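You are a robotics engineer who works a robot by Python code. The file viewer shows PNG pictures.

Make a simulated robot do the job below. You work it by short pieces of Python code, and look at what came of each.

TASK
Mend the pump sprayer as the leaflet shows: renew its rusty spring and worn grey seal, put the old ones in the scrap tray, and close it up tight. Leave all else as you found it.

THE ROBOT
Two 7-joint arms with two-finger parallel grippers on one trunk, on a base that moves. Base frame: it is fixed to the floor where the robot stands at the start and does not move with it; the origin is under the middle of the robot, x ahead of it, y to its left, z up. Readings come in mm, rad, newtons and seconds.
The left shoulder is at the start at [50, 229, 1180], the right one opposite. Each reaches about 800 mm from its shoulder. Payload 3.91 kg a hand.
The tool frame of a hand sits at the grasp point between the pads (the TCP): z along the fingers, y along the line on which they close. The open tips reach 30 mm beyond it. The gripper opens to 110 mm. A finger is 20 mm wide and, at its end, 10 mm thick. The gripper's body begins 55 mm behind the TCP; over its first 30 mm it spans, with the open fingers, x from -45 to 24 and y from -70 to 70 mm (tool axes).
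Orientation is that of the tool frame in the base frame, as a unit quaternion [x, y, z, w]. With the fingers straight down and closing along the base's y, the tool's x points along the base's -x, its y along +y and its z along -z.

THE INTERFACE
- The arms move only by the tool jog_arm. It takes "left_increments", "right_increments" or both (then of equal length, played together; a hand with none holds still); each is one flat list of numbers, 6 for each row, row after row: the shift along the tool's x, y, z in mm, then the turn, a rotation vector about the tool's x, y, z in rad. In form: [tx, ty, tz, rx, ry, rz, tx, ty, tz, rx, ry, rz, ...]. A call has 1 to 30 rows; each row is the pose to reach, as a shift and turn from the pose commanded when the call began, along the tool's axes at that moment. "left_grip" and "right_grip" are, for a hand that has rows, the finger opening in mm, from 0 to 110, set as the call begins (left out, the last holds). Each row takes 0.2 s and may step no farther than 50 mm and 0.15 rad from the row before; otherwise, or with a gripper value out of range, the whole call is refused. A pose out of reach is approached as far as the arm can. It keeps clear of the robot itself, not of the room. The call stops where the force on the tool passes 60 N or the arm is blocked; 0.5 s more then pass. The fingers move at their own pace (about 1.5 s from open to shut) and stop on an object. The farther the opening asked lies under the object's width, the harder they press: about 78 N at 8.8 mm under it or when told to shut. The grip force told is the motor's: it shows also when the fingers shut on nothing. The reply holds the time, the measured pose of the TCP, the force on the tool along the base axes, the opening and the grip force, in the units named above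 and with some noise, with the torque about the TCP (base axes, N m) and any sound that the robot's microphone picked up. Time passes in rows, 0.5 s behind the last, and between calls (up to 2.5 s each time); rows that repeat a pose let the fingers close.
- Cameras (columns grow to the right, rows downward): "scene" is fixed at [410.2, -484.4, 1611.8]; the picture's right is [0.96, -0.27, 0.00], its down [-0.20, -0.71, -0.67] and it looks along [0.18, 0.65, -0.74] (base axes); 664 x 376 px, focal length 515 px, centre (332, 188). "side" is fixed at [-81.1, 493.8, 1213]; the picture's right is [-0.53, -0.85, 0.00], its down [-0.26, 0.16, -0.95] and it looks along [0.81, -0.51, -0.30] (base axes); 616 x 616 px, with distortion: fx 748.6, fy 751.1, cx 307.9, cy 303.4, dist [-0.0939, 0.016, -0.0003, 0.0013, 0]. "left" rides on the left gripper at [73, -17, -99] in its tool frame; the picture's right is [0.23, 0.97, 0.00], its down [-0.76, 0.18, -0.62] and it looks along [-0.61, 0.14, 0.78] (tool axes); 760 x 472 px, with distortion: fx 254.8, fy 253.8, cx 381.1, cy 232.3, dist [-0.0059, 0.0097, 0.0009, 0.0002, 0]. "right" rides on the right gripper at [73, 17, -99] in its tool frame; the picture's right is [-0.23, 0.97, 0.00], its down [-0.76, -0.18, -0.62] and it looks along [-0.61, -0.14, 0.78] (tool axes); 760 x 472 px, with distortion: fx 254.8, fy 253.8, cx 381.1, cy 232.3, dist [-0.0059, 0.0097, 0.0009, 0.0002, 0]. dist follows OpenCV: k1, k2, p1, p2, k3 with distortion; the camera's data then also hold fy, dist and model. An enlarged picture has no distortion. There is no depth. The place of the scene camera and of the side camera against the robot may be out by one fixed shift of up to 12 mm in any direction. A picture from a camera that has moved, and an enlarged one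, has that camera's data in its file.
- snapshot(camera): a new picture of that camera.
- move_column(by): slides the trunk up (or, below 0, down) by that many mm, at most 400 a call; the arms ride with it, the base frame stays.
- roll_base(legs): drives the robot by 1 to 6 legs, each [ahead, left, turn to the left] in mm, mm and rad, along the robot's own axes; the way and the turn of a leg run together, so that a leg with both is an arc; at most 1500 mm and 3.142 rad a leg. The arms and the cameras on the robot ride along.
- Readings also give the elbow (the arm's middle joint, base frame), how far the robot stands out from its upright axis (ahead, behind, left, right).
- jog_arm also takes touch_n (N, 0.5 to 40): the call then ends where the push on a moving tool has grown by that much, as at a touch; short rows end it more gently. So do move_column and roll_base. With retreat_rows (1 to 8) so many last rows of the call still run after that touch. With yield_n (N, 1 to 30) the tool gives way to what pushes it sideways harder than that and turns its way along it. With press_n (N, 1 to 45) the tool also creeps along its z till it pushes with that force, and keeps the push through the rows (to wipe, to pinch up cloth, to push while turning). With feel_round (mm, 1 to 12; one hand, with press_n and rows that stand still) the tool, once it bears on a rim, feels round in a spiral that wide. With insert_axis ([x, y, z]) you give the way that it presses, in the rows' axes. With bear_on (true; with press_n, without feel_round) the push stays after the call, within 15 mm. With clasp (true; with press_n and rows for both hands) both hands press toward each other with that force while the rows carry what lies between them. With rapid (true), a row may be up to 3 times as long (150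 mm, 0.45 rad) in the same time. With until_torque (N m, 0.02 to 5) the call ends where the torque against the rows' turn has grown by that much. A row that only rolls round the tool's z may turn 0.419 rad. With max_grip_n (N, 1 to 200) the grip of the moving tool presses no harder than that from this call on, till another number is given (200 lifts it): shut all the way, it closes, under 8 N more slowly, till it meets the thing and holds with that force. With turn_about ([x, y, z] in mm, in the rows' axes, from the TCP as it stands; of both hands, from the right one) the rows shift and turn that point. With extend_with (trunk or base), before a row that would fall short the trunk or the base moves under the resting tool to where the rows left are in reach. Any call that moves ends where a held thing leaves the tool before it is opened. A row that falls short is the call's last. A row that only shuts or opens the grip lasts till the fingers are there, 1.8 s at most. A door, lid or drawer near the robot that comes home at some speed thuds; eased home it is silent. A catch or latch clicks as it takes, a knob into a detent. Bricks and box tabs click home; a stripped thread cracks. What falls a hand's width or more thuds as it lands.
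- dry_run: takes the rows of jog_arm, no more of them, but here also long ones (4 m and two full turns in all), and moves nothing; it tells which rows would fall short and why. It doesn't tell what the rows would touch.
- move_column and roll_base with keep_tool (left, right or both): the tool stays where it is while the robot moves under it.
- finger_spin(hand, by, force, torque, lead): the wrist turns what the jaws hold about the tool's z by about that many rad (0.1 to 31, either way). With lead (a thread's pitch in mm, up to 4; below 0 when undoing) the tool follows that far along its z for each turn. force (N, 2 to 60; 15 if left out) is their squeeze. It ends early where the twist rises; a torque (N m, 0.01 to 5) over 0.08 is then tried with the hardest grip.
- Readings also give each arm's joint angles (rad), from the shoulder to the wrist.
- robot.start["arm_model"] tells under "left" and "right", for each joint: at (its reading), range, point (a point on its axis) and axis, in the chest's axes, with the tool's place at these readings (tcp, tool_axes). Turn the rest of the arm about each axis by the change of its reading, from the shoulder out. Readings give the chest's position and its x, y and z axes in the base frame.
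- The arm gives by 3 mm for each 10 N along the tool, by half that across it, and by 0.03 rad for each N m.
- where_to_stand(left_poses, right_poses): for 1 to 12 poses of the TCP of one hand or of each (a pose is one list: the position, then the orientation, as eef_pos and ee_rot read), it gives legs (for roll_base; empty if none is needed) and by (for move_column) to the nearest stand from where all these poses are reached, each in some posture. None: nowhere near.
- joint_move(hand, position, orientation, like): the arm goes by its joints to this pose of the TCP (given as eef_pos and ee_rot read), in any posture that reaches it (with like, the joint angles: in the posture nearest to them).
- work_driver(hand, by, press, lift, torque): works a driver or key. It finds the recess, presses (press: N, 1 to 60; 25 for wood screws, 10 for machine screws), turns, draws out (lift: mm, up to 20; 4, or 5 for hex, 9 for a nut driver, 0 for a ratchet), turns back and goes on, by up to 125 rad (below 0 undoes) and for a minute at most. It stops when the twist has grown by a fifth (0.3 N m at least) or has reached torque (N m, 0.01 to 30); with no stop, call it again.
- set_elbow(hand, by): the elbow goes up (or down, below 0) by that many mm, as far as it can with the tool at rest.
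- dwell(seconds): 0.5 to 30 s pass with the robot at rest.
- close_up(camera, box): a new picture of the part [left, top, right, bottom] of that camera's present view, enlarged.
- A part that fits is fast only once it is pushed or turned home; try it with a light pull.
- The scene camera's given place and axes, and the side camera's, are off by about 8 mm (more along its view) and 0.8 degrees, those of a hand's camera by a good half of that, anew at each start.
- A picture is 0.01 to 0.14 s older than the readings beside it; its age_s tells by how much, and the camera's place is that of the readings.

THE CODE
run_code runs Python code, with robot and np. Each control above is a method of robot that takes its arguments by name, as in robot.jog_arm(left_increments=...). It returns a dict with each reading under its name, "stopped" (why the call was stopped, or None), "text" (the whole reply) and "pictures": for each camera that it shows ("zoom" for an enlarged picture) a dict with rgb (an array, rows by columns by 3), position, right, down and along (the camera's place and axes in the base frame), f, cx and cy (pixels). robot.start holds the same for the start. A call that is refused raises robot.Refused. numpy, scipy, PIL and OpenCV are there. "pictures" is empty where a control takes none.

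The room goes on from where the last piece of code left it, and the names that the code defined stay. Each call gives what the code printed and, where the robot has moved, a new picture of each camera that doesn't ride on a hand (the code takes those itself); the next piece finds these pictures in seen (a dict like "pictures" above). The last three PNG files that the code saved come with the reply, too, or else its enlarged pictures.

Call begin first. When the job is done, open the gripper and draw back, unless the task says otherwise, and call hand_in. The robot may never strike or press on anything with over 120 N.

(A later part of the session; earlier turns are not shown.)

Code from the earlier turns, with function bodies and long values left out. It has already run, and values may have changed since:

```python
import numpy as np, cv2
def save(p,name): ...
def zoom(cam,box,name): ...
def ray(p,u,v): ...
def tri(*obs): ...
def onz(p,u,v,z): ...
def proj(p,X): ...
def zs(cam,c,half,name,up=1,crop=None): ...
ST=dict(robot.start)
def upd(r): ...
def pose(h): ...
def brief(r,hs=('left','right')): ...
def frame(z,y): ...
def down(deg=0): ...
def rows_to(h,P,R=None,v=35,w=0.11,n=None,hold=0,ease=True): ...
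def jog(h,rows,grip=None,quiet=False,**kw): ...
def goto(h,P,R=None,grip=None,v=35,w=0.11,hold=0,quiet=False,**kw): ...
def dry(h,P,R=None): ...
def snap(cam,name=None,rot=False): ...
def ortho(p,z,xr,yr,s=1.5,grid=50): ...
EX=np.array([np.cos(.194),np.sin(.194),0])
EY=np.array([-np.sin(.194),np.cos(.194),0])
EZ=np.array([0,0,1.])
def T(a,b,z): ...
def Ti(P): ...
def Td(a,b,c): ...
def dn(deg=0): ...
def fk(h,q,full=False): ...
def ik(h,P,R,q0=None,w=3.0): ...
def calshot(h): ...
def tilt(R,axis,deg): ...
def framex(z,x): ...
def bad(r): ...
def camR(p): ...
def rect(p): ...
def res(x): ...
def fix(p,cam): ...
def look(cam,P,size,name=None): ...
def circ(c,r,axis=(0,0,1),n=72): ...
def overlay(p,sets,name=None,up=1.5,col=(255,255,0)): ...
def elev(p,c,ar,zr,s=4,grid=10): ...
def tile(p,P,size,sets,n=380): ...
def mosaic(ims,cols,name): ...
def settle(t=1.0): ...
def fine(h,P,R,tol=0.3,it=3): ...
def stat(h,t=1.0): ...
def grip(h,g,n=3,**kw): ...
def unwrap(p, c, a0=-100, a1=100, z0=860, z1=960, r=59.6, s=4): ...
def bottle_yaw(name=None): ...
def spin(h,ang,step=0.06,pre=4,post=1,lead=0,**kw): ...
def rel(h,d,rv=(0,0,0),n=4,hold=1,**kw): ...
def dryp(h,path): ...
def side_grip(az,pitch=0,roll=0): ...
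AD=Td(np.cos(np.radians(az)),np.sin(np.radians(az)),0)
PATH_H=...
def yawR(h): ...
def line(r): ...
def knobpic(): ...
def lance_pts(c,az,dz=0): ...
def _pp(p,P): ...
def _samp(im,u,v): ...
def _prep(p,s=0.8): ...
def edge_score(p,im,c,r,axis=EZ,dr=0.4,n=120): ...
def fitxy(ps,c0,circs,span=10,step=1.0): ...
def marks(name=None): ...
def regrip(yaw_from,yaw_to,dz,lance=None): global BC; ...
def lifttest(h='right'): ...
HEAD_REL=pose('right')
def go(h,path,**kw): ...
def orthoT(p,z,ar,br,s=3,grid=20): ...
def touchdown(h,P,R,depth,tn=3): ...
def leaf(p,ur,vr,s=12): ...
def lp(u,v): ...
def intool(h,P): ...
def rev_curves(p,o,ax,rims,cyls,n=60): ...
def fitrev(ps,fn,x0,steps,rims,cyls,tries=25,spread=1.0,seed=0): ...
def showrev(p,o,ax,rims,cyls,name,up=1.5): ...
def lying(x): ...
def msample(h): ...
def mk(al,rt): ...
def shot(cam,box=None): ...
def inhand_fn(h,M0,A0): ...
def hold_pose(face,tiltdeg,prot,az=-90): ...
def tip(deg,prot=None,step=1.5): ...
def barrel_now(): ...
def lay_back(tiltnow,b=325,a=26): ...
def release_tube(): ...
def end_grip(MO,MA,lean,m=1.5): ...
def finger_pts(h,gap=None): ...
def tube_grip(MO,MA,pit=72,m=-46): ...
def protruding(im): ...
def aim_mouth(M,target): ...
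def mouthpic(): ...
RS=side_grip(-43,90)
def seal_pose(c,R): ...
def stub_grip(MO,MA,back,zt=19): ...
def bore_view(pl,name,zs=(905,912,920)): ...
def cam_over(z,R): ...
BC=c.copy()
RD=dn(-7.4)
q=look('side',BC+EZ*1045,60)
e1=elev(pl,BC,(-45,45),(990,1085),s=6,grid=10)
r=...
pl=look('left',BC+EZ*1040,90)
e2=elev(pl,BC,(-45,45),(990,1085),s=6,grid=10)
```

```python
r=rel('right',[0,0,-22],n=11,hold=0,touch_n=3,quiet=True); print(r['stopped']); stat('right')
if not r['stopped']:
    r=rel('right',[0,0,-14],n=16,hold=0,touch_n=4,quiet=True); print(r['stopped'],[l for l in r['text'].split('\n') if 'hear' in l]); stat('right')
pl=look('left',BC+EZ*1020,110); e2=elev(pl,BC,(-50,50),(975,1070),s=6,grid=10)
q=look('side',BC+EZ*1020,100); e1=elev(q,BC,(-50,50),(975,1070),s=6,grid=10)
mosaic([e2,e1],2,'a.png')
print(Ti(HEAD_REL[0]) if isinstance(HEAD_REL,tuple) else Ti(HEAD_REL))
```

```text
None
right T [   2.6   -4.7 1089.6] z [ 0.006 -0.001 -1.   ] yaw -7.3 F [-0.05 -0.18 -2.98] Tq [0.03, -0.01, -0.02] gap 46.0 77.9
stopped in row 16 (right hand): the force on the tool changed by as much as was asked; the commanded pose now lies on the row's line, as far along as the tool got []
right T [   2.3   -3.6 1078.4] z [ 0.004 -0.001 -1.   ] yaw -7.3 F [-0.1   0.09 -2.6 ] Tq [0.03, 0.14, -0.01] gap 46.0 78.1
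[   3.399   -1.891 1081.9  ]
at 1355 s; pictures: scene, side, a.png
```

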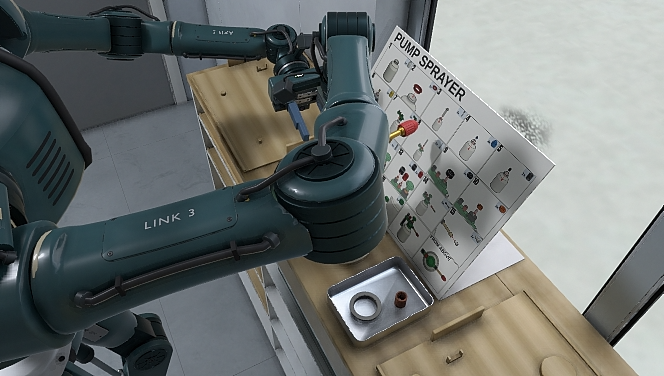

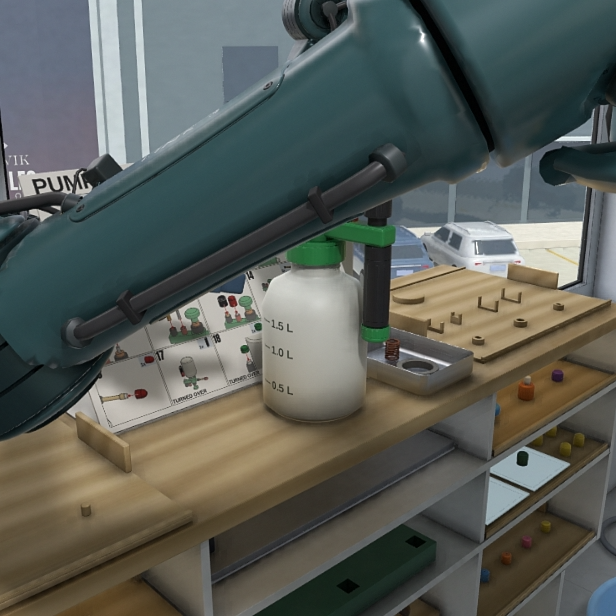

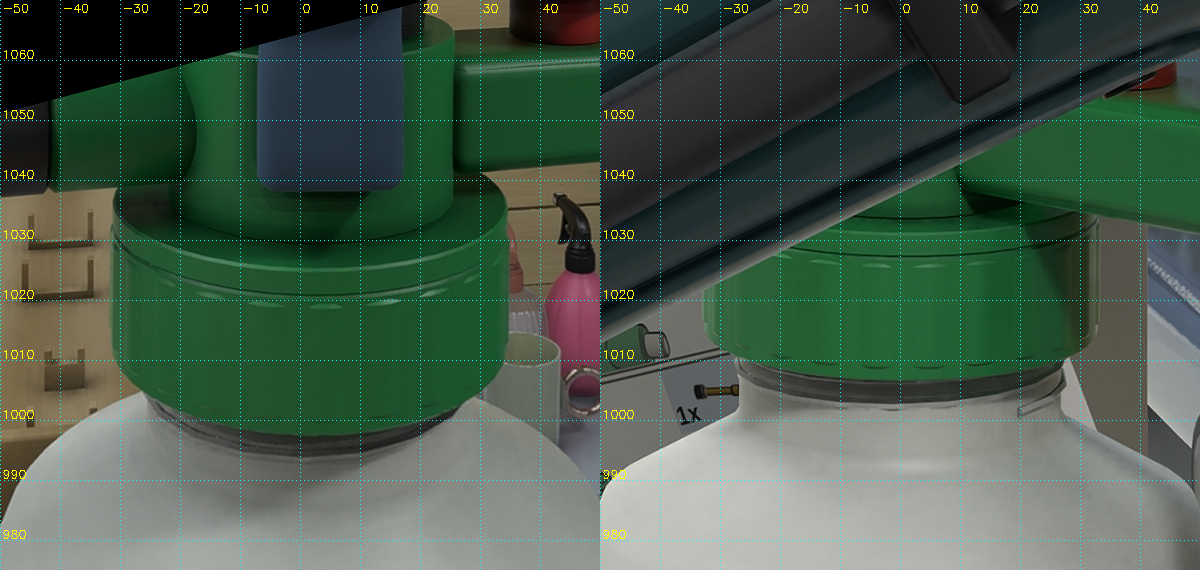

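```python
go('left',[(T(15,190,1040),side_grip(-92,22)),(T(-20,290,1100),side_grip(-75,55)),(T(-50,380,1130),RS)],v=25)
stat('right'); q0=look('side',BC+EZ*960,260)
for k in range(3):
    r=spin('right',np.radians(40),step=0.07,pre=5 if k==0 else 3,post=1,press_n=15,until_torque=0.6,bear_on=True,quiet=True); line(r)
    if r['stopped']: break
stat('right')
q1=look('side',BC+EZ*960,260); mosaic([q0['rgb'],q1['rgb']],2,'a.png')
```

```text
right T [   2.4   -3.6 1078.6] z [ 0.006 -0.001 -1.   ] yaw -7.3 F [ 0.46  0.14 -2.11] Tq [0.02, 0.02, -0.02] gap 46.0 77.8
yawR -47.3 yawL 136.7 zR 1078.0 zL 1132.0 TzR 0.14 TzL 0.03 FzR 13.1 FL [0.1, 0.1, -1.0] gaps 40.5 46.0 None []
yawR -87.1 yawL 136.7 zR 1077.7 zL 1132.1 TzR 0.13 TzL -0.01 FzR 12.5 FL [0.8, 0.1, 0.2] gaps 40.5 46.0 None []
yawR -127.1 yawL 136.7 zR 1078.0 zL 1132.1 TzR 0.1 TzL 0.0 FzR 11.7 FL [-0.8, 0.4, -0.3] gaps 40.5 46.0 None []
right T [   3.8   -3.8 1078. ] z [ 0.005 -0.009 -1.   ] yaw -127.2 F [ 1.31 -2.57 11.94] Tq [-0.13, 0.16, 0.03] gap 46.0 78.2
at 1371 s; pictures: scene, side, a.png
```

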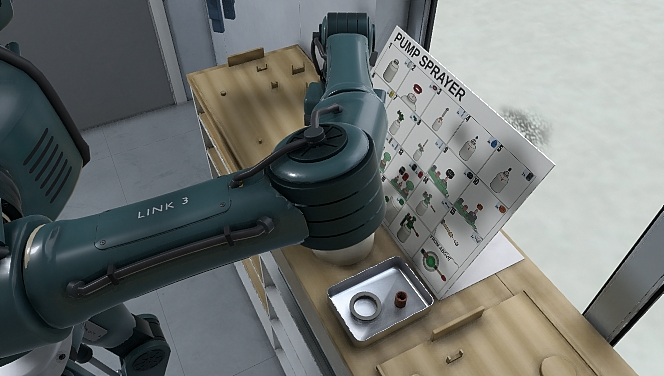

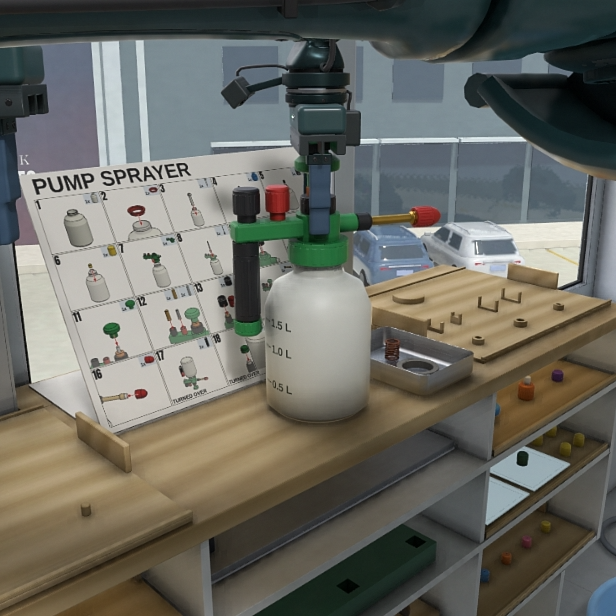

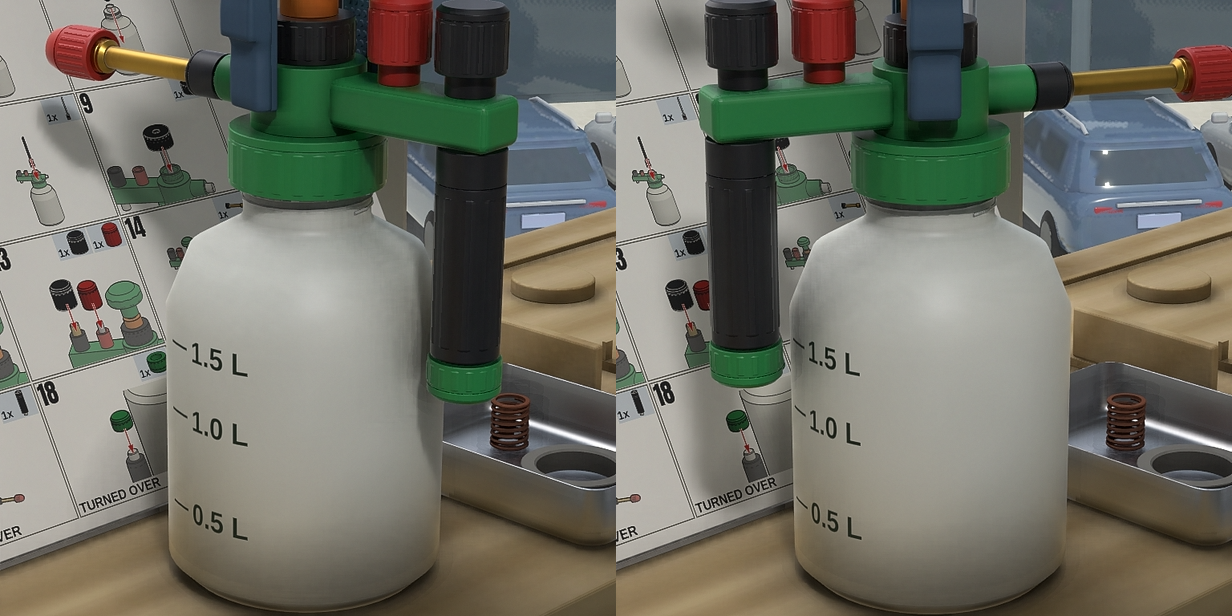

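```python
OFF=RD.inv().apply(Td(2.2,0.4,0)); OFF[2]=0; print(OFF)
for k in range(4):
    r=spin('right',np.radians(42),step=0.07,pre=3,post=1,press_n=18,until_torque=0.6,bear_on=True,turn_about=[float(v) for v in OFF],quiet=True); line(r)
    if r['stopped']: break
stat('right'); print(ST['right_joint angles'])
q2=look('side',BC+EZ*960,260); mosaic([q1['rgb'],q2['rgb']],2,'a.png')
```

```text
[-2.13  0.68  0.  ]
yawR -169.0 yawL 136.7 zR 1075.8 zL 1132.4 TzR 0.08 TzL 0.01 FzR 16.4 FL [0.1, 0.3, -0.3] gaps 40.5 46.0 None []
yawR 148.8 yawL 136.7 zR 1076.1 zL 1132.0 TzR 0.09 TzL -0.03 FzR 15.7 FL [0.3, 0.2, -0.5] gaps 40.5 46.0 None []
yawR 106.9 yawL 136.8 zR 1074.6 zL 1132.1 TzR 0.06 TzL 0.01 FzR 16.2 FL [0.9, 0.8, 0.2] gaps 40.5 46.0 None []
yawR 64.9 yawL 136.8 zR 1074.6 zL 1131.5 TzR 0.12 TzL 0.01 FzR 15.7 FL [-0.2, 0.0, 0.3] gaps 40.5 46.0 None []
right T [   1.6   -7.9 1074.6] z [ 0.001  0.003 -1.   ] yaw 64.9 F [ 0.01 -0.83 16.01] Tq [-0.08, 0.18, 0.02] gap 46.0 77.6
[1.997, 0.169, -2.203, 1.414, -1.019, 1.147, 2.995]
at 1386 s; pictures: scene, side, a.png
```

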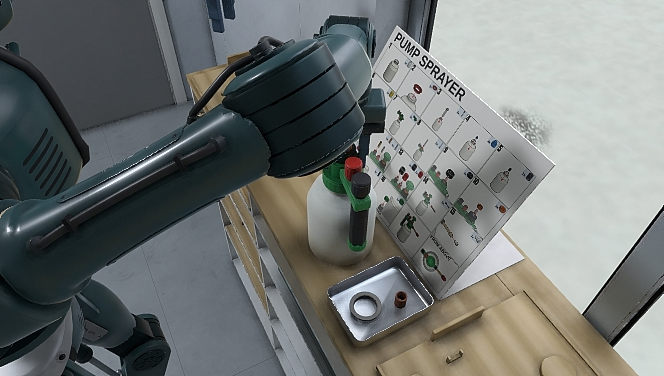

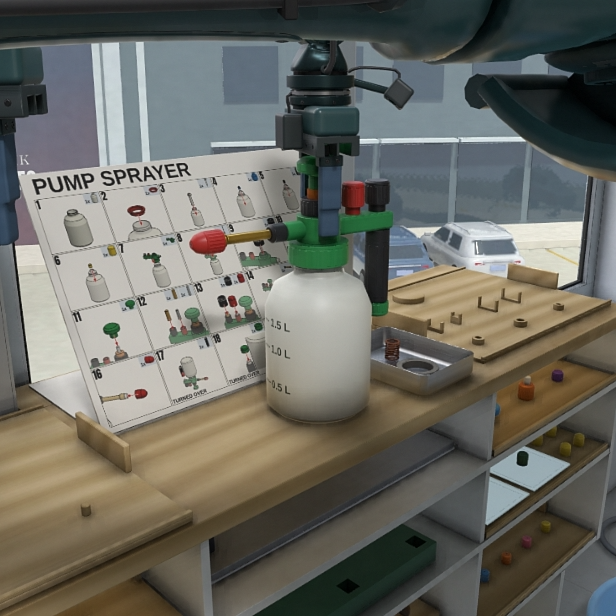

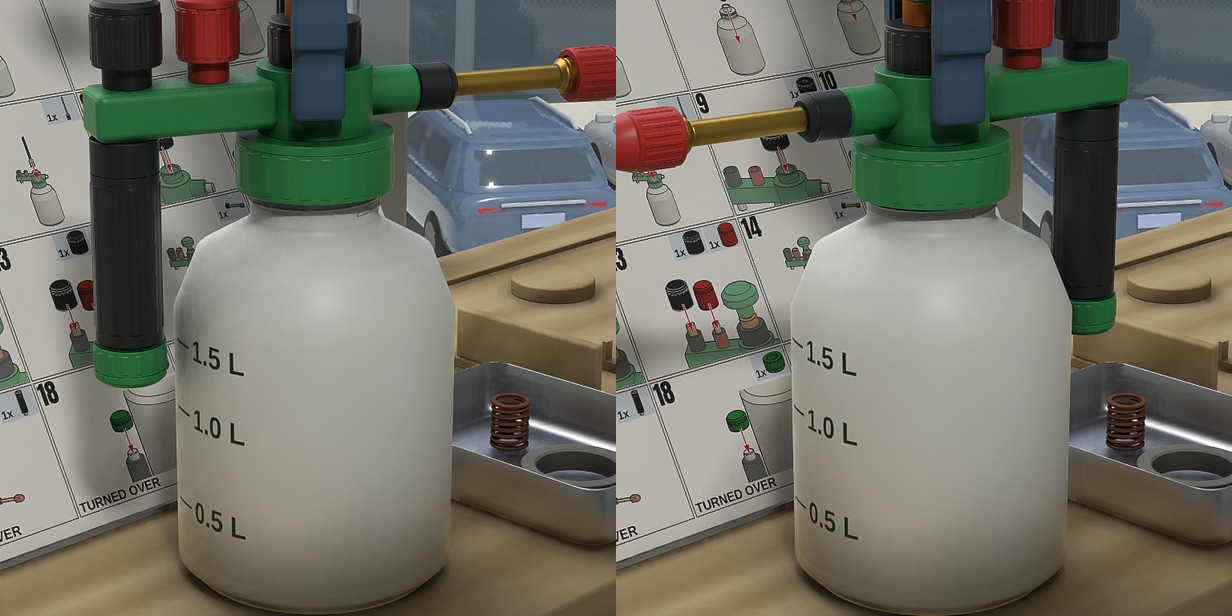

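```python
def unload(h='right',F0=-2.8,it=3):
    for i in range(it):
        r=settle(); F=r[h+'_mean force'][2]
        if abs(F-F0)<2.0: break
        rel(h,[0,0,float(np.clip((F-F0)*0.33,-3,7))],n=3,hold=1,quiet=True)
    stat(h)
unload(F0=0.0)
regrip(-295.1,-90,4.8,lance=80); print(ST['right_joint angles'])
```

```text
right T [   1.4   -8.1 1074.7] z [ 0.001  0.003 -1.   ] yaw 64.9 F [1.17 1.09 2.84] Tq [0.13, 0.0, 0.0] gap 46.0 77.8
axis [ 2.285 -7.47   0.   ]
fine right err [-1.71  2.28 -0.8 ] ang 0.0076 its 2
right T [   3.8   -9.6 1076.2] z [ 0.     0.003 -1.   ] yaw -90.4 F [ 0.07 -0.2  -0.37] Tq [-0.03, 0.01, 0.0] gap 46.4 78.2
[1.724, 0.291, -1.784, 1.41, -1.396, 1.426, -0.475]
at 1418 s; pictures: scene, side, c.png
```

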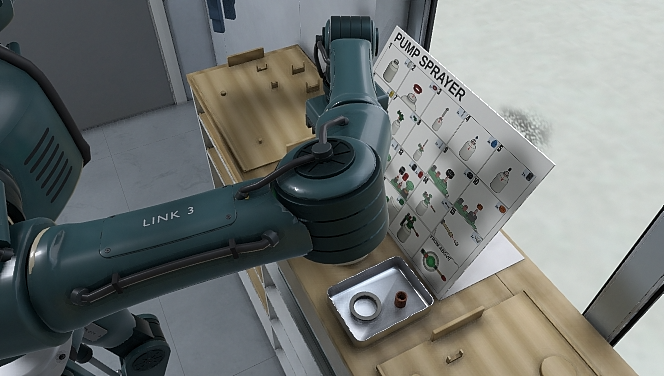

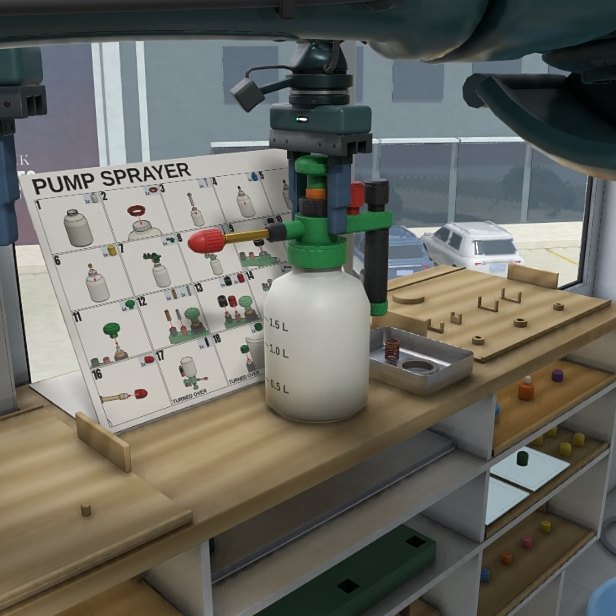

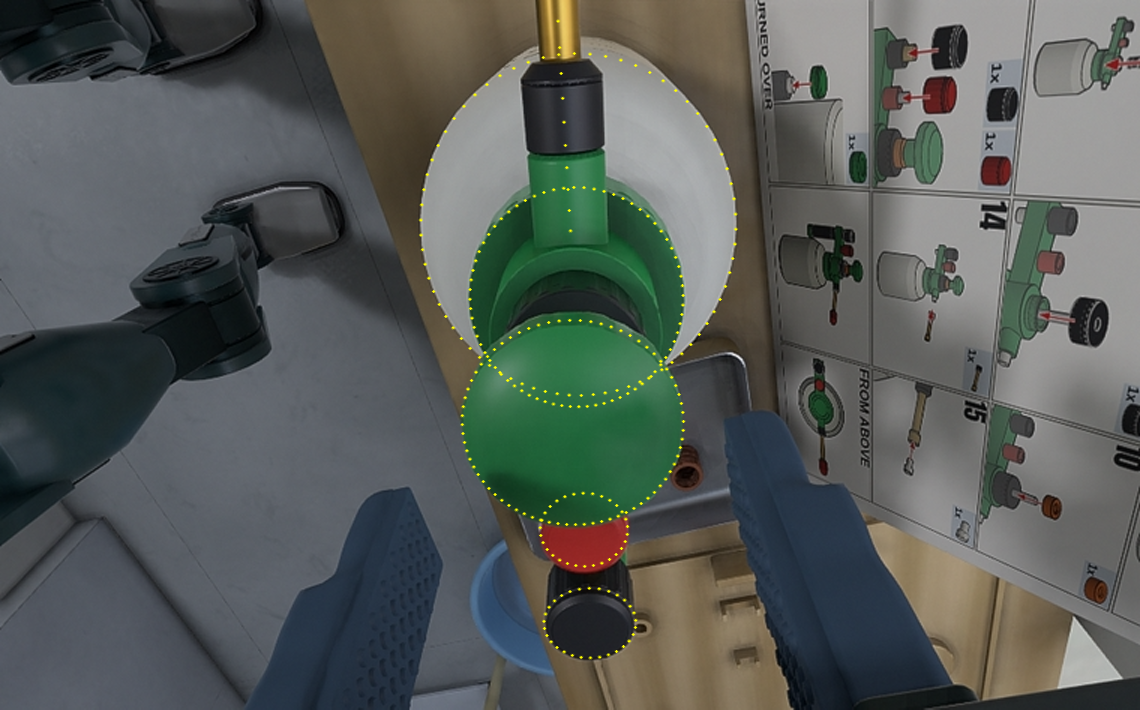

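```python
def axis_in_hand(dz,name='c.png'):
    settle(); P,R=pose('right'); pr=look('right',P-EZ*40,150)
    c=fitxy(pr,P,[(32.7,1028+dz),(59.6,962),(24.2,1113+dz)],5,0.75)
    o=intool('right',c+EZ*P[2]); o[2]=0
    overlay(pr,[circ(c+EZ*(1113+dz),24.2),circ(c+EZ*(1028+dz),32.7),circ(c+EZ*962,59.6)],name); print('axis in tool',o, 'T',Ti(c)); return o
OFF=axis_in_hand(4.8)
def stroke(total,OFF,n,press=18,tq=0.6):
    for k in range(n):
        r=spin('right',np.radians(total/n),step=0.07,pre=6 if k==0 else 3,post=1,press_n=press,until_torque=tq,bear_on=True,turn_about=[float(v) for v in OFF],quiet=True); line(r)
        if r['stopped']: break
    return r
```

```text
axis in tool [1.718 0.002 0.   ] T [ 3.832 -7.899  0.   ]
at 1419 s; pictures: scene, side, c.png
```

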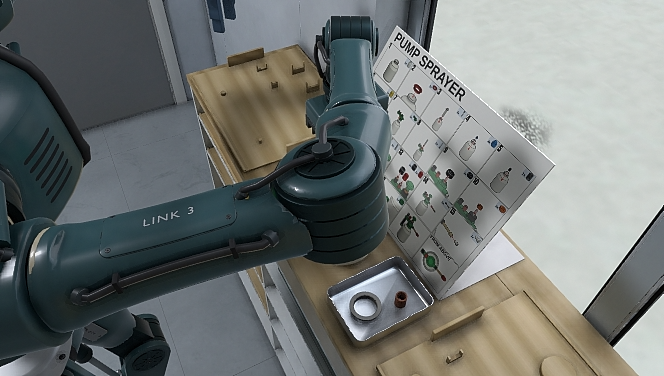

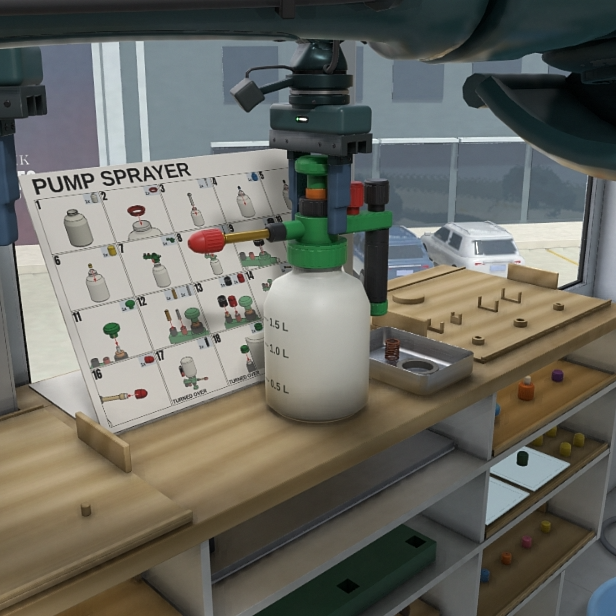

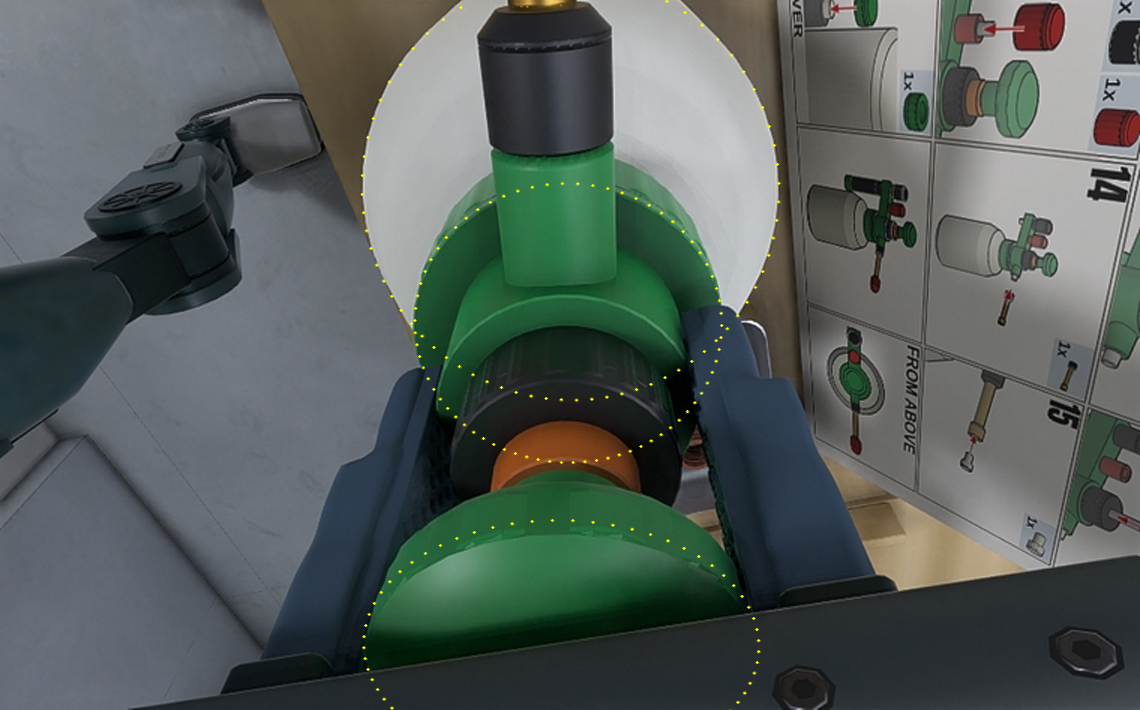

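```python
OFF=np.array([1.3,0,0]); qa=look('side',BC+EZ*960,260)
r=stroke(203,OFF,4); stat('right'); print(ST['right_joint angles'])
qb=look('side',BC+EZ*960,260); mosaic([qa['rgb'],qb['rgb']],2,'a.png')
```

```text
yawR -140.7 yawL 136.8 zR 1075.1 zL 1131.7 TzR 0.08 TzL -0.01 FzR 17.4 FL [-0.7, 0.0, 0.4] gaps 40.5 46.4 None []
yawR 168.8 yawL 136.8 zR 1075.2 zL 1131.7 TzR 0.08 TzL -0.01 FzR 17.5 FL [0.0, -0.4, -0.4] gaps 40.5 46.4 None []
yawR 118.0 yawL 136.8 zR 1072.9 zL 1131.7 TzR 0.07 TzL 0.0 FzR 16.7 FL [-0.1, 0.6, 0.3] gaps 40.5 46.4 None []
yawR 67.1 yawL 136.8 zR 1073.2 zL 1131.5 TzR 0.1 TzL 0.0 FzR 17.0 FL [0.0, 0.0, -0.3] gaps 40.5 46.4 None []
right T [   6.    -4.7 1073.1] z [ 0.005  0.007 -1.   ] yaw 67.1 F [-0.12  0.56 19.22] Tq [-0.06, -0.03, 0.05] gap 46.4 78.0
[1.897, 0.215, -2.056, 1.393, -1.161, 1.237, 2.998]
at 1435 s; pictures: scene, side, a.png
```

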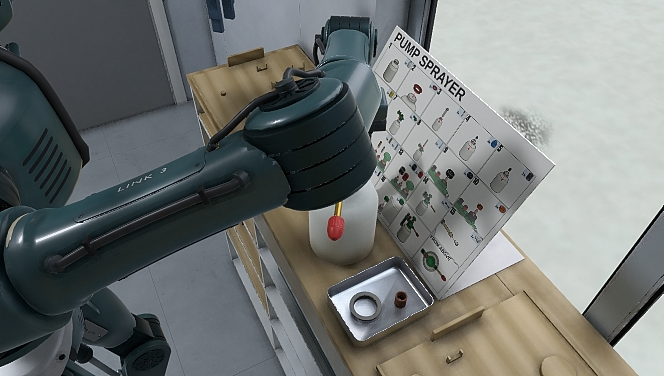

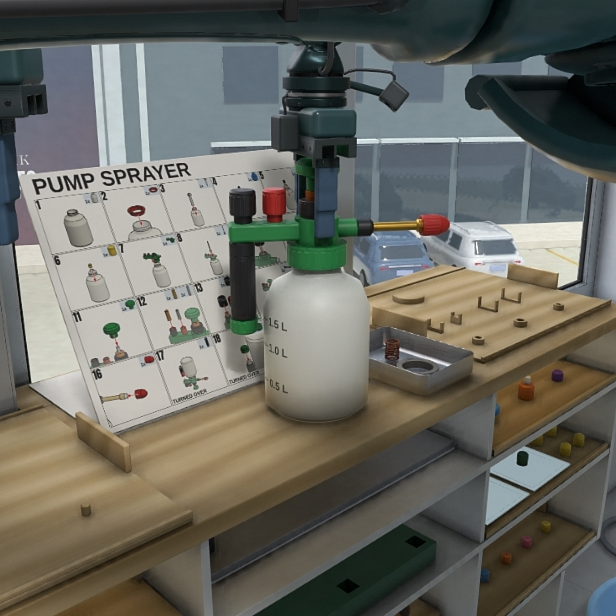

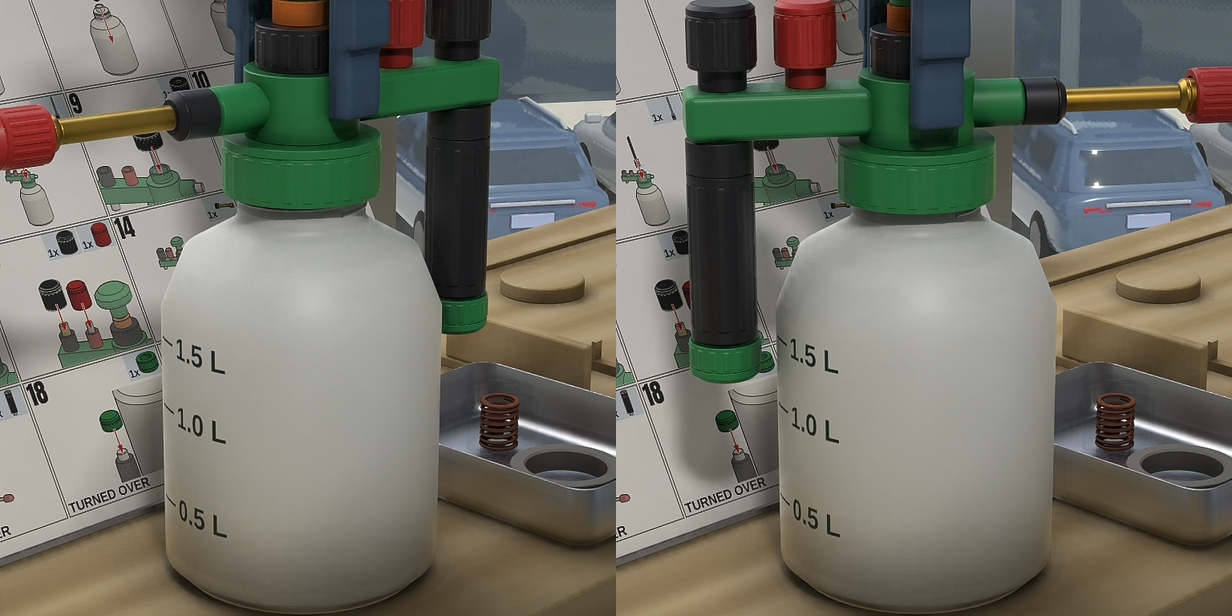

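```python
def regrip2(yaw_from,yaw_to,dz,lance=None,close=True):
    global BC
    grip('right',60,n=3,quiet=True); settle()
    BC=pose('right')[0].copy(); BC[2]=0
    goto('right',BC+EZ*1172,pose('right')[1],v=15,quiet=True)
    n=int(np.ceil(abs(yaw_to-yaw_from)/120))
    for k in range(1,n+1):
        r=goto('right',BC+EZ*1172,dn(yaw_from+(yaw_to-yaw_from)*k/n),quiet=True); assert not bad(r), r['text']
    settle(); pr=look('right',BC+EZ*1070,190)
    BC=fitxy(pr,BC,[(32.7,1028+dz),(59.6,962),(24.2,1113+dz)],6); print('axis',Ti(BC))
    overlay(pr,[circ(BC+EZ*(1113+dz),24.2),circ(BC+EZ*(1028+dz),32.7),circ(BC+EZ*962,59.6)]+(lance_pts(BC,lance,-3+dz) if lance is not None else []),'b.png')
    goto('right',BC+EZ*(1140+dz),dn(yaw_to),v=12,quiet=True,grip=58); settle()
    if close:
        r=goto('right',BC+EZ*(1070.5+dz),dn(yaw_to),v=6,touch_n=4,quiet=True); assert not r['stopped'], r['text']
        o=axis_in_hand(dz); P,R=pose('right'); rel('right',R.apply(o),n=2,hold=2,quiet=True)
        grip('right',20,n=5,quiet=True); stat('right')
unload(F0=0.0)
regrip2(-292.9,38,3.1,lance=-122.5); print(ST['right_joint angles'])
OFF=axis_in_hand(3.1)
```

```text
right T [   4.9   -5.2 1073.5] z [ 0.002  0.008 -1.   ] yaw 67.1 F [1.01 2.17 2.68] Tq [0.16, -0.26, 0.08] gap 46.4 78.2
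axis [ 3.105 -6.444  0.   ]
axis in tool [-0.062 -0.812  0.   ] T [ 4.119 -6.807  0.   ]
right T [   3.7   -6.4 1073.1] z [ 0.003  0.003 -1.   ] yaw 37.9 F [ 0.89 -0.97  0.23] Tq [-0.01, 0.0, -0.02] gap 46.2 77.9
[1.597, 0.298, -1.606, 1.405, -1.543, 1.546, -2.698]
axis in tool [-0.06  -0.046  0.   ] T [ 3.804 -6.439  0.   ]
at 1470 s; pictures: scene, side, b.png, c.png
```

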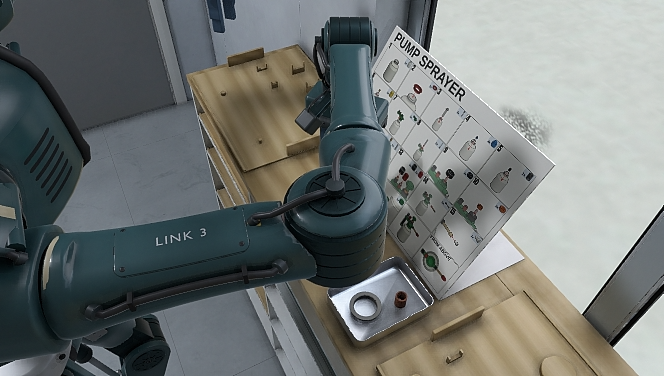

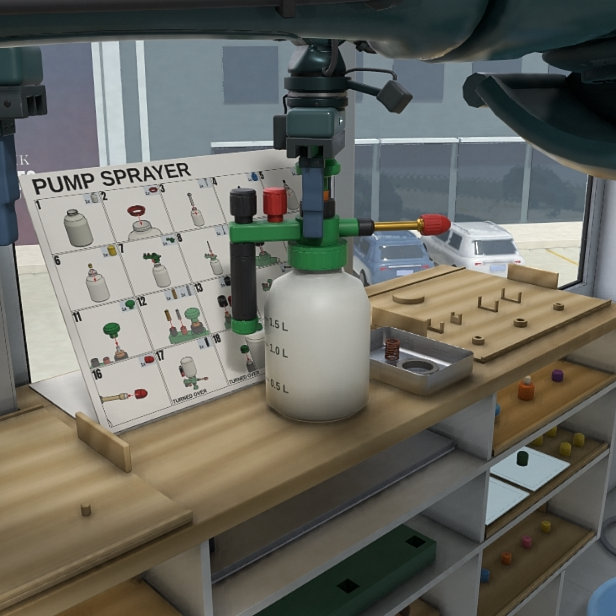

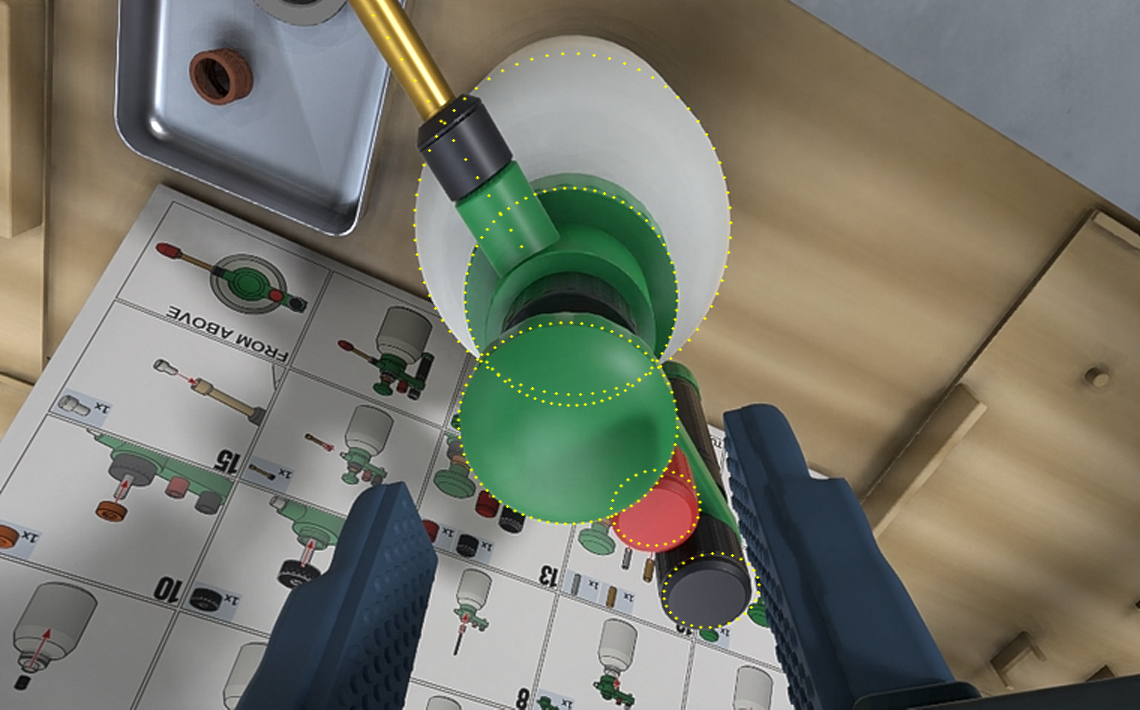

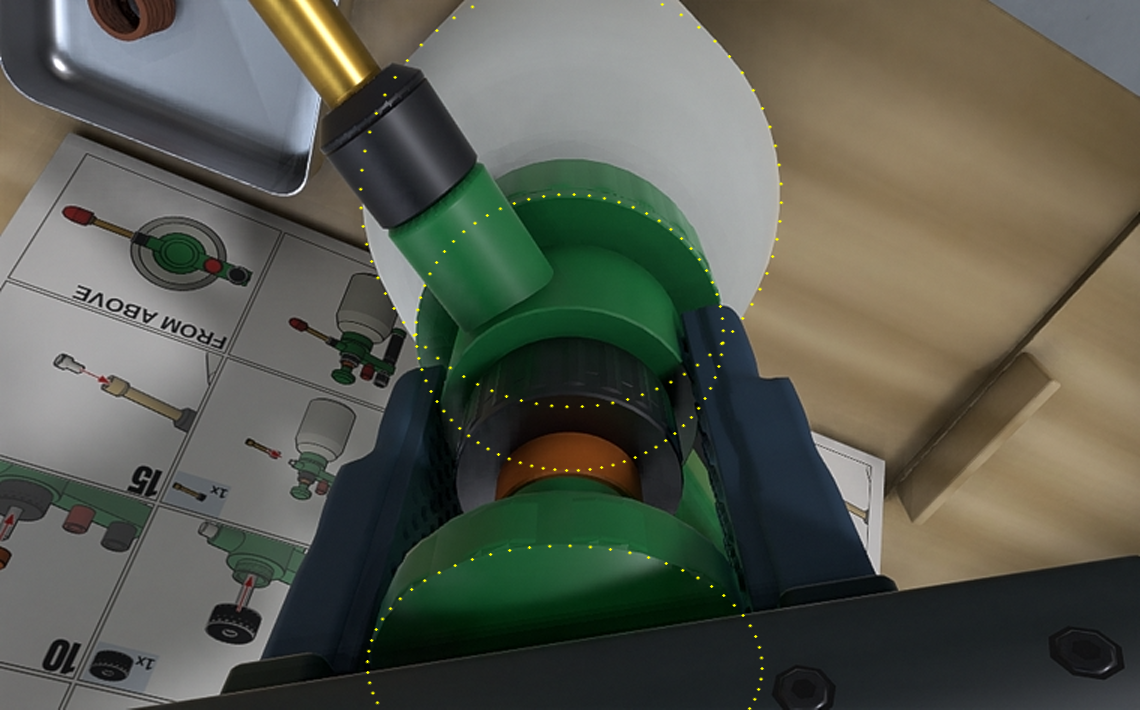

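```python
OFF=np.zeros(3); qa=look('side',BC+EZ*960,260)
r=stroke(320,OFF,6,tq=0.4); stat('right'); print(ST['right_joint angles'])
qb=look('side',BC+EZ*960,260); mosaic([qa['rgb'],qb['rgb']],2,'a.png')
```

```text
yawR -15.2 yawL 136.8 zR 1073.0 zL 1131.8 TzR 0.11 TzL 0.01 FzR 17.8 FL [-0.9, 0.9, 0.3] gaps 40.5 46.2 None []
yawR -68.6 yawL 136.8 zR 1072.4 zL 1131.8 TzR 0.1 TzL 0.01 FzR 19.1 FL [0.6, 1.1, -0.2] gaps 40.5 46.2 None []
yawR -121.8 yawL 136.8 zR 1070.8 zL 1131.6 TzR 0.15 TzL 0.02 FzR 17.9 FL [0.8, -0.2, 0.1] gaps 40.5 46.2 None []
yawR -174.8 yawL 136.8 zR 1070.7 zL 1131.6 TzR 0.15 TzL -0.01 FzR 17.7 FL [0.0, -0.7, 0.1] gaps 40.5 46.2 None []
yawR 131.8 yawL 136.8 zR 1070.2 zL 1131.5 TzR 0.15 TzL 0.0 FzR 18.2 FL [-0.5, 0.4, 0.1] gaps 40.5 46.2 None []
yawR 78.4 yawL 136.8 zR 1070.7 zL 1131.7 TzR 0.15 TzL 0.01 FzR 18.2 FL [0.0, -1.0, 0.0] gaps 40.5 46.2 None []
right T [   4.7   -5.  1070.7] z [ 0.003  0.002 -1.   ] yaw 78.2 F [-1.27 -1.5  17.79] Tq [-0.19, 0.2, 0.11] gap 46.2 77.6
[1.574, 0.295, -1.585, 1.396, -1.566, 1.553, 2.878]
at 1495 s; pictures: scene, side, a.png
```

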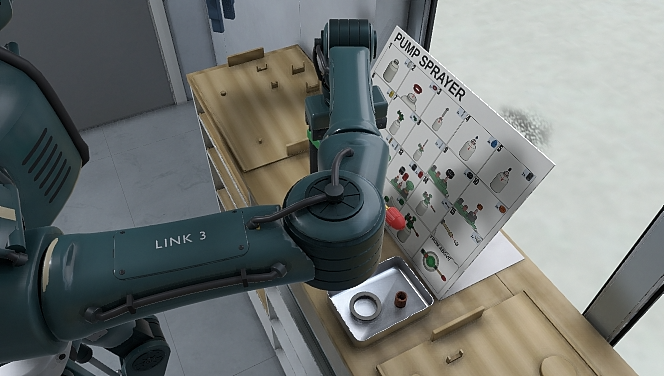

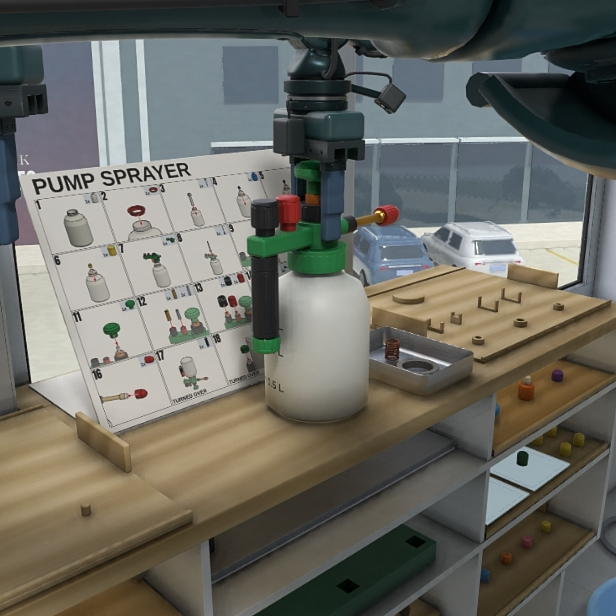

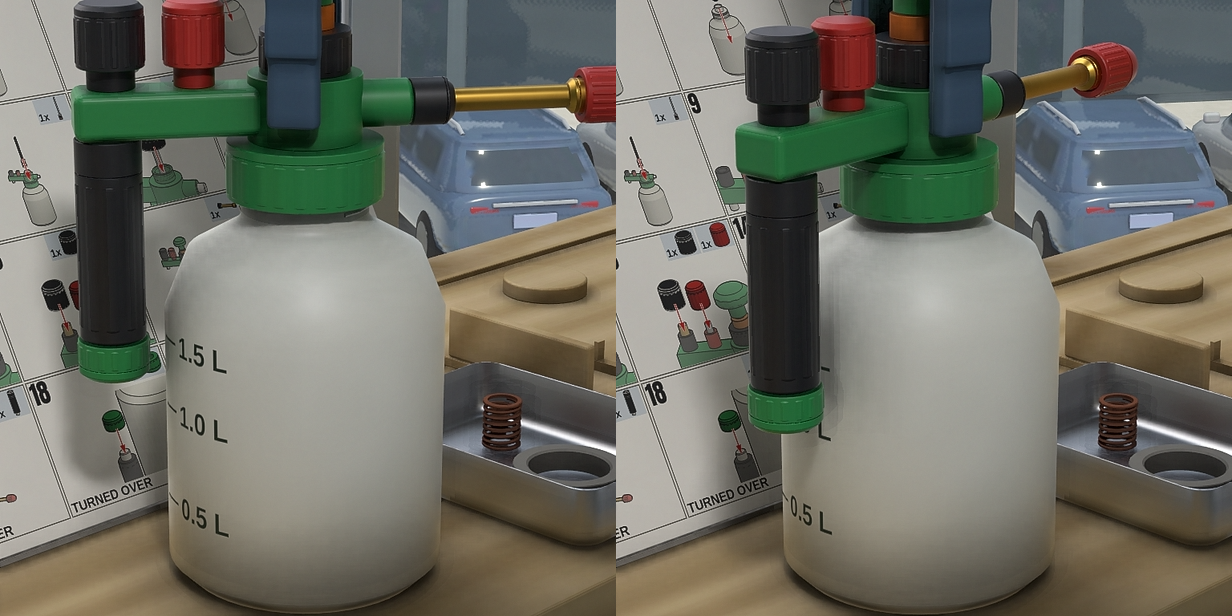

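```python
unload(F0=0.0)
regrip2(-281.8,-114,0.5,lance=-83.7); print(ST['right_joint angles'])
OFF=axis_in_hand(0.5)
print([(np.round(Ti(p)),np.round(R.apply([0,0,1])@np.c_[EX,EY,EZ],2)) for p,R in PATH_H]); print(AD@np.c_[EX,EY,EZ])
```

```text
right T [   4.4   -5.8 1070.6] z [ 0.004  0.005 -1.   ] yaw 78.1 F [-1.38  1.01  2.26] Tq [0.02, 0.08, 0.02] gap 46.0 78.2
axis [ 3.943 -5.963  0.   ]
axis in tool [2.044 0.989 0.   ] T [ 4.196 -6.765  0.   ]
right T [   4.7   -5.2 1070.5] z [ 0.    -0.004 -1.   ] yaw -114.0 F [-0.04 -0.15 -0.17] Tq [-0.02, 0.0, -0.01] gap 46.7 78.1
[1.522, 0.291, -1.504, 1.4, -1.628, 1.618, -0.049]
axis in tool [-0.145  0.     0.   ] T [ 4.626 -5.333  0.   ]
[(array([ -30.,  350., 1030.]), array([ 0.,  0., -1.])), (array([ -40.,  300., 1020.]), array([ 0.,  0., -1.])), (array([-60., 230., 990.]), array([ 0.45, -0.54, -0.71])), (array([-103.,  123.,  935.]), array([ 0.62, -0.74, -0.26])), (array([-84., 100., 900.]), array([ 0.64, -0.77,  0.  ]))]
[ 0.643 -0.766  0.   ]
at 1525 s; pictures: scene, side, b.png, c.png
```

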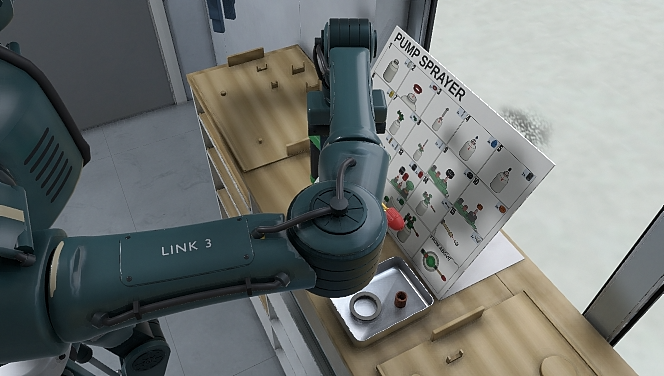

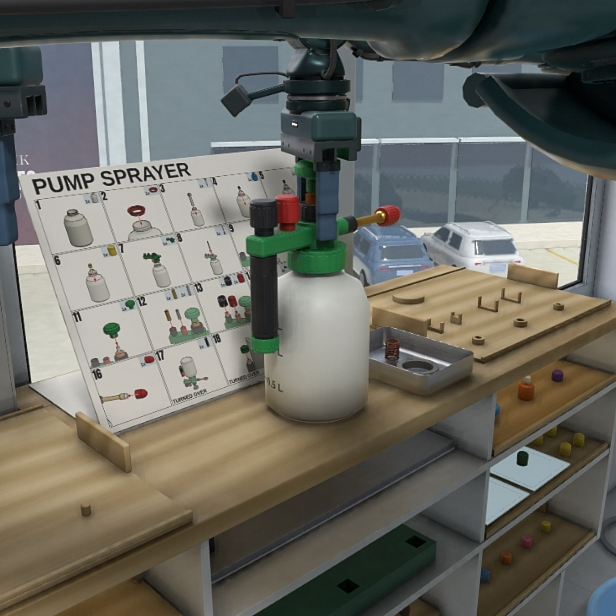

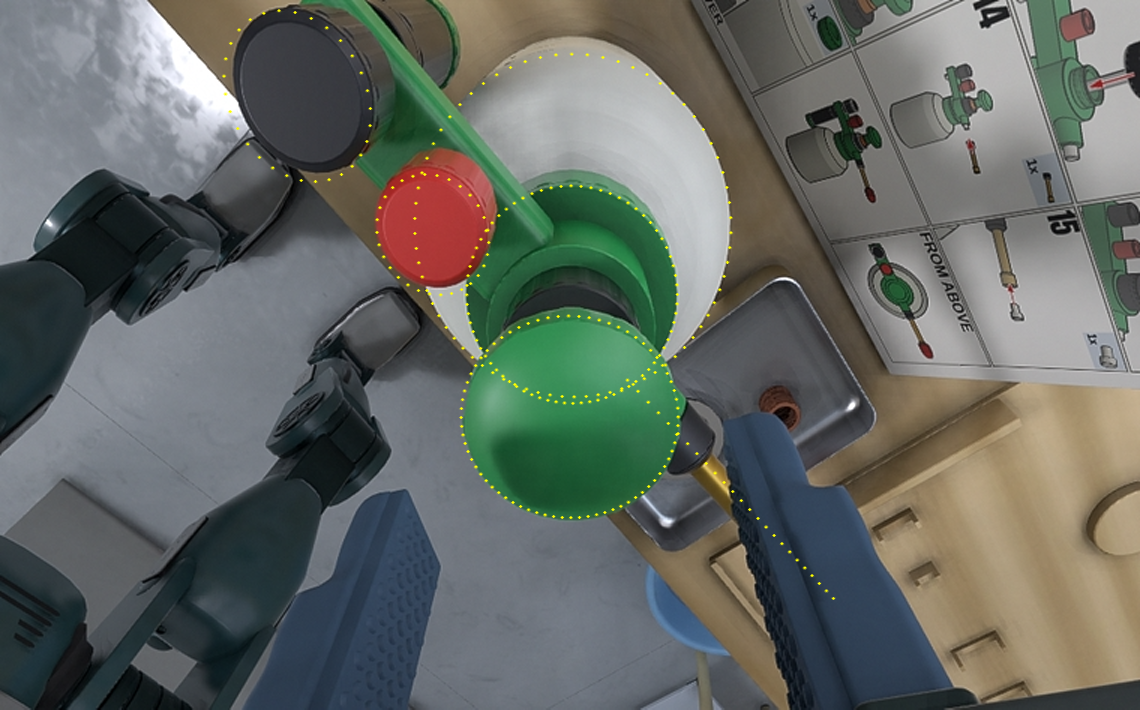

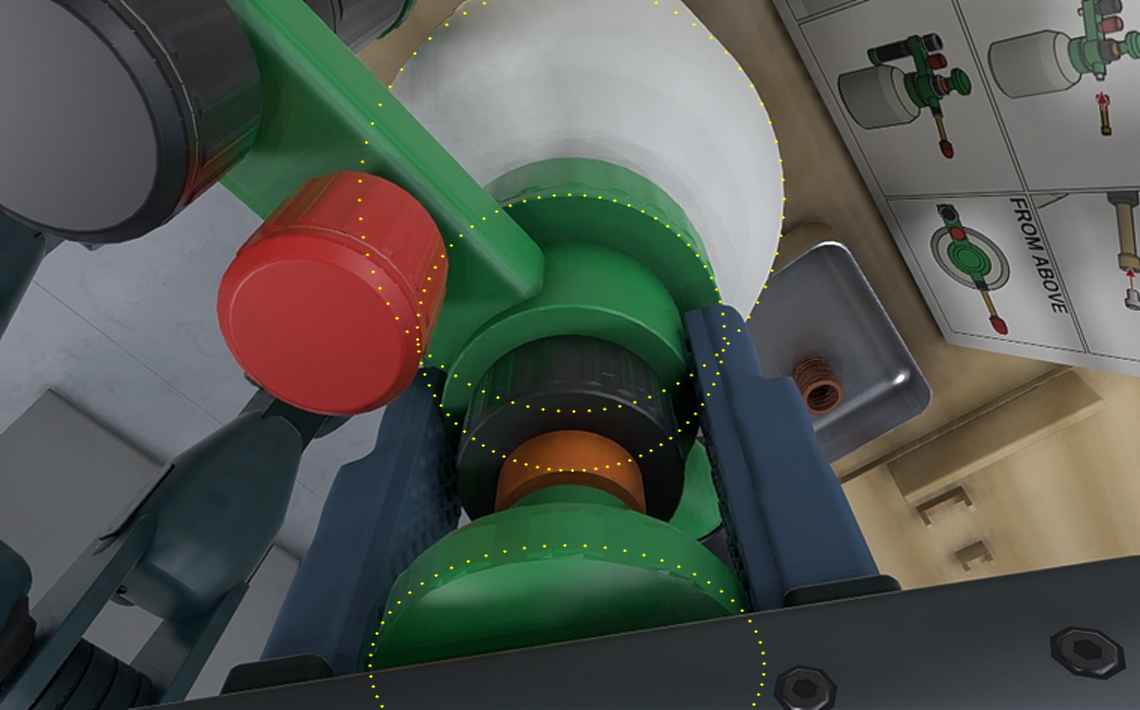

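```python
OFF=np.zeros(3); qa=look('side',BC+EZ*960,260)
r=stroke(50,OFF,1,tq=0.35)
for k in range(5):
    if r['stopped'] or r['right_wrist_torque'][2]>0.45: break
    r=spin('right',np.radians(8),step=0.03,pre=2,post=1,press_n=18,bear_on=True,quiet=True); line(r)
stat('right'); print('lance',yawR('right')+29)
qb=look('side',BC+EZ*960,260); mosaic([qa['rgb'],qb['rgb']],2,'a.png')
```

```text
yawR -163.6 yawL 136.8 zR 1069.9 zL 1131.9 TzR 0.06 TzL 0.03 FzR 17.4 FL [0.2, 0.2, -0.7] gaps 40.5 46.7 None []
yawR -171.9 yawL 136.8 zR 1069.2 zL 1131.9 TzR 0.06 TzL 0.0 FzR 17.5 FL [-1.4, 0.0, 0.4] gaps 40.5 46.7 None []
yawR -179.5 yawL 136.8 zR 1069.1 zL 1131.9 TzR 0.08 TzL 0.01 FzR 18.0 FL [0.5, 0.0, -0.2] gaps 40.5 46.7 None []
yawR 172.4 yawL 136.8 zR 1069.0 zL 1131.9 TzR 0.21 TzL 0.0 FzR 18.3 FL [-0.9, -0.3, 0.0] gaps 40.5 46.7 None []
yawR 164.9 yawL 136.8 zR 1069.0 zL 1131.8 TzR 0.24 TzL -0.01 FzR 18.3 FL [0.3, -0.8, 0.3] gaps 40.5 46.7 None []
yawR 156.8 yawL 136.8 zR 1068.9 zL 1131.9 TzR 0.33 TzL -0.02 FzR 18.0 FL [0.3, 0.3, 0.8] gaps 40.5 46.7 None []
right T [   4.8   -5.1 1068.9] z [ 0.  0. -1.] yaw 156.3 F [-0.75 -0.66 18.1 ] Tq [-0.2, 0.19, 0.14] gap 46.7 78.1
lance 185.2548499255636
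at 1539 s; pictures: scene, side, a.png
```

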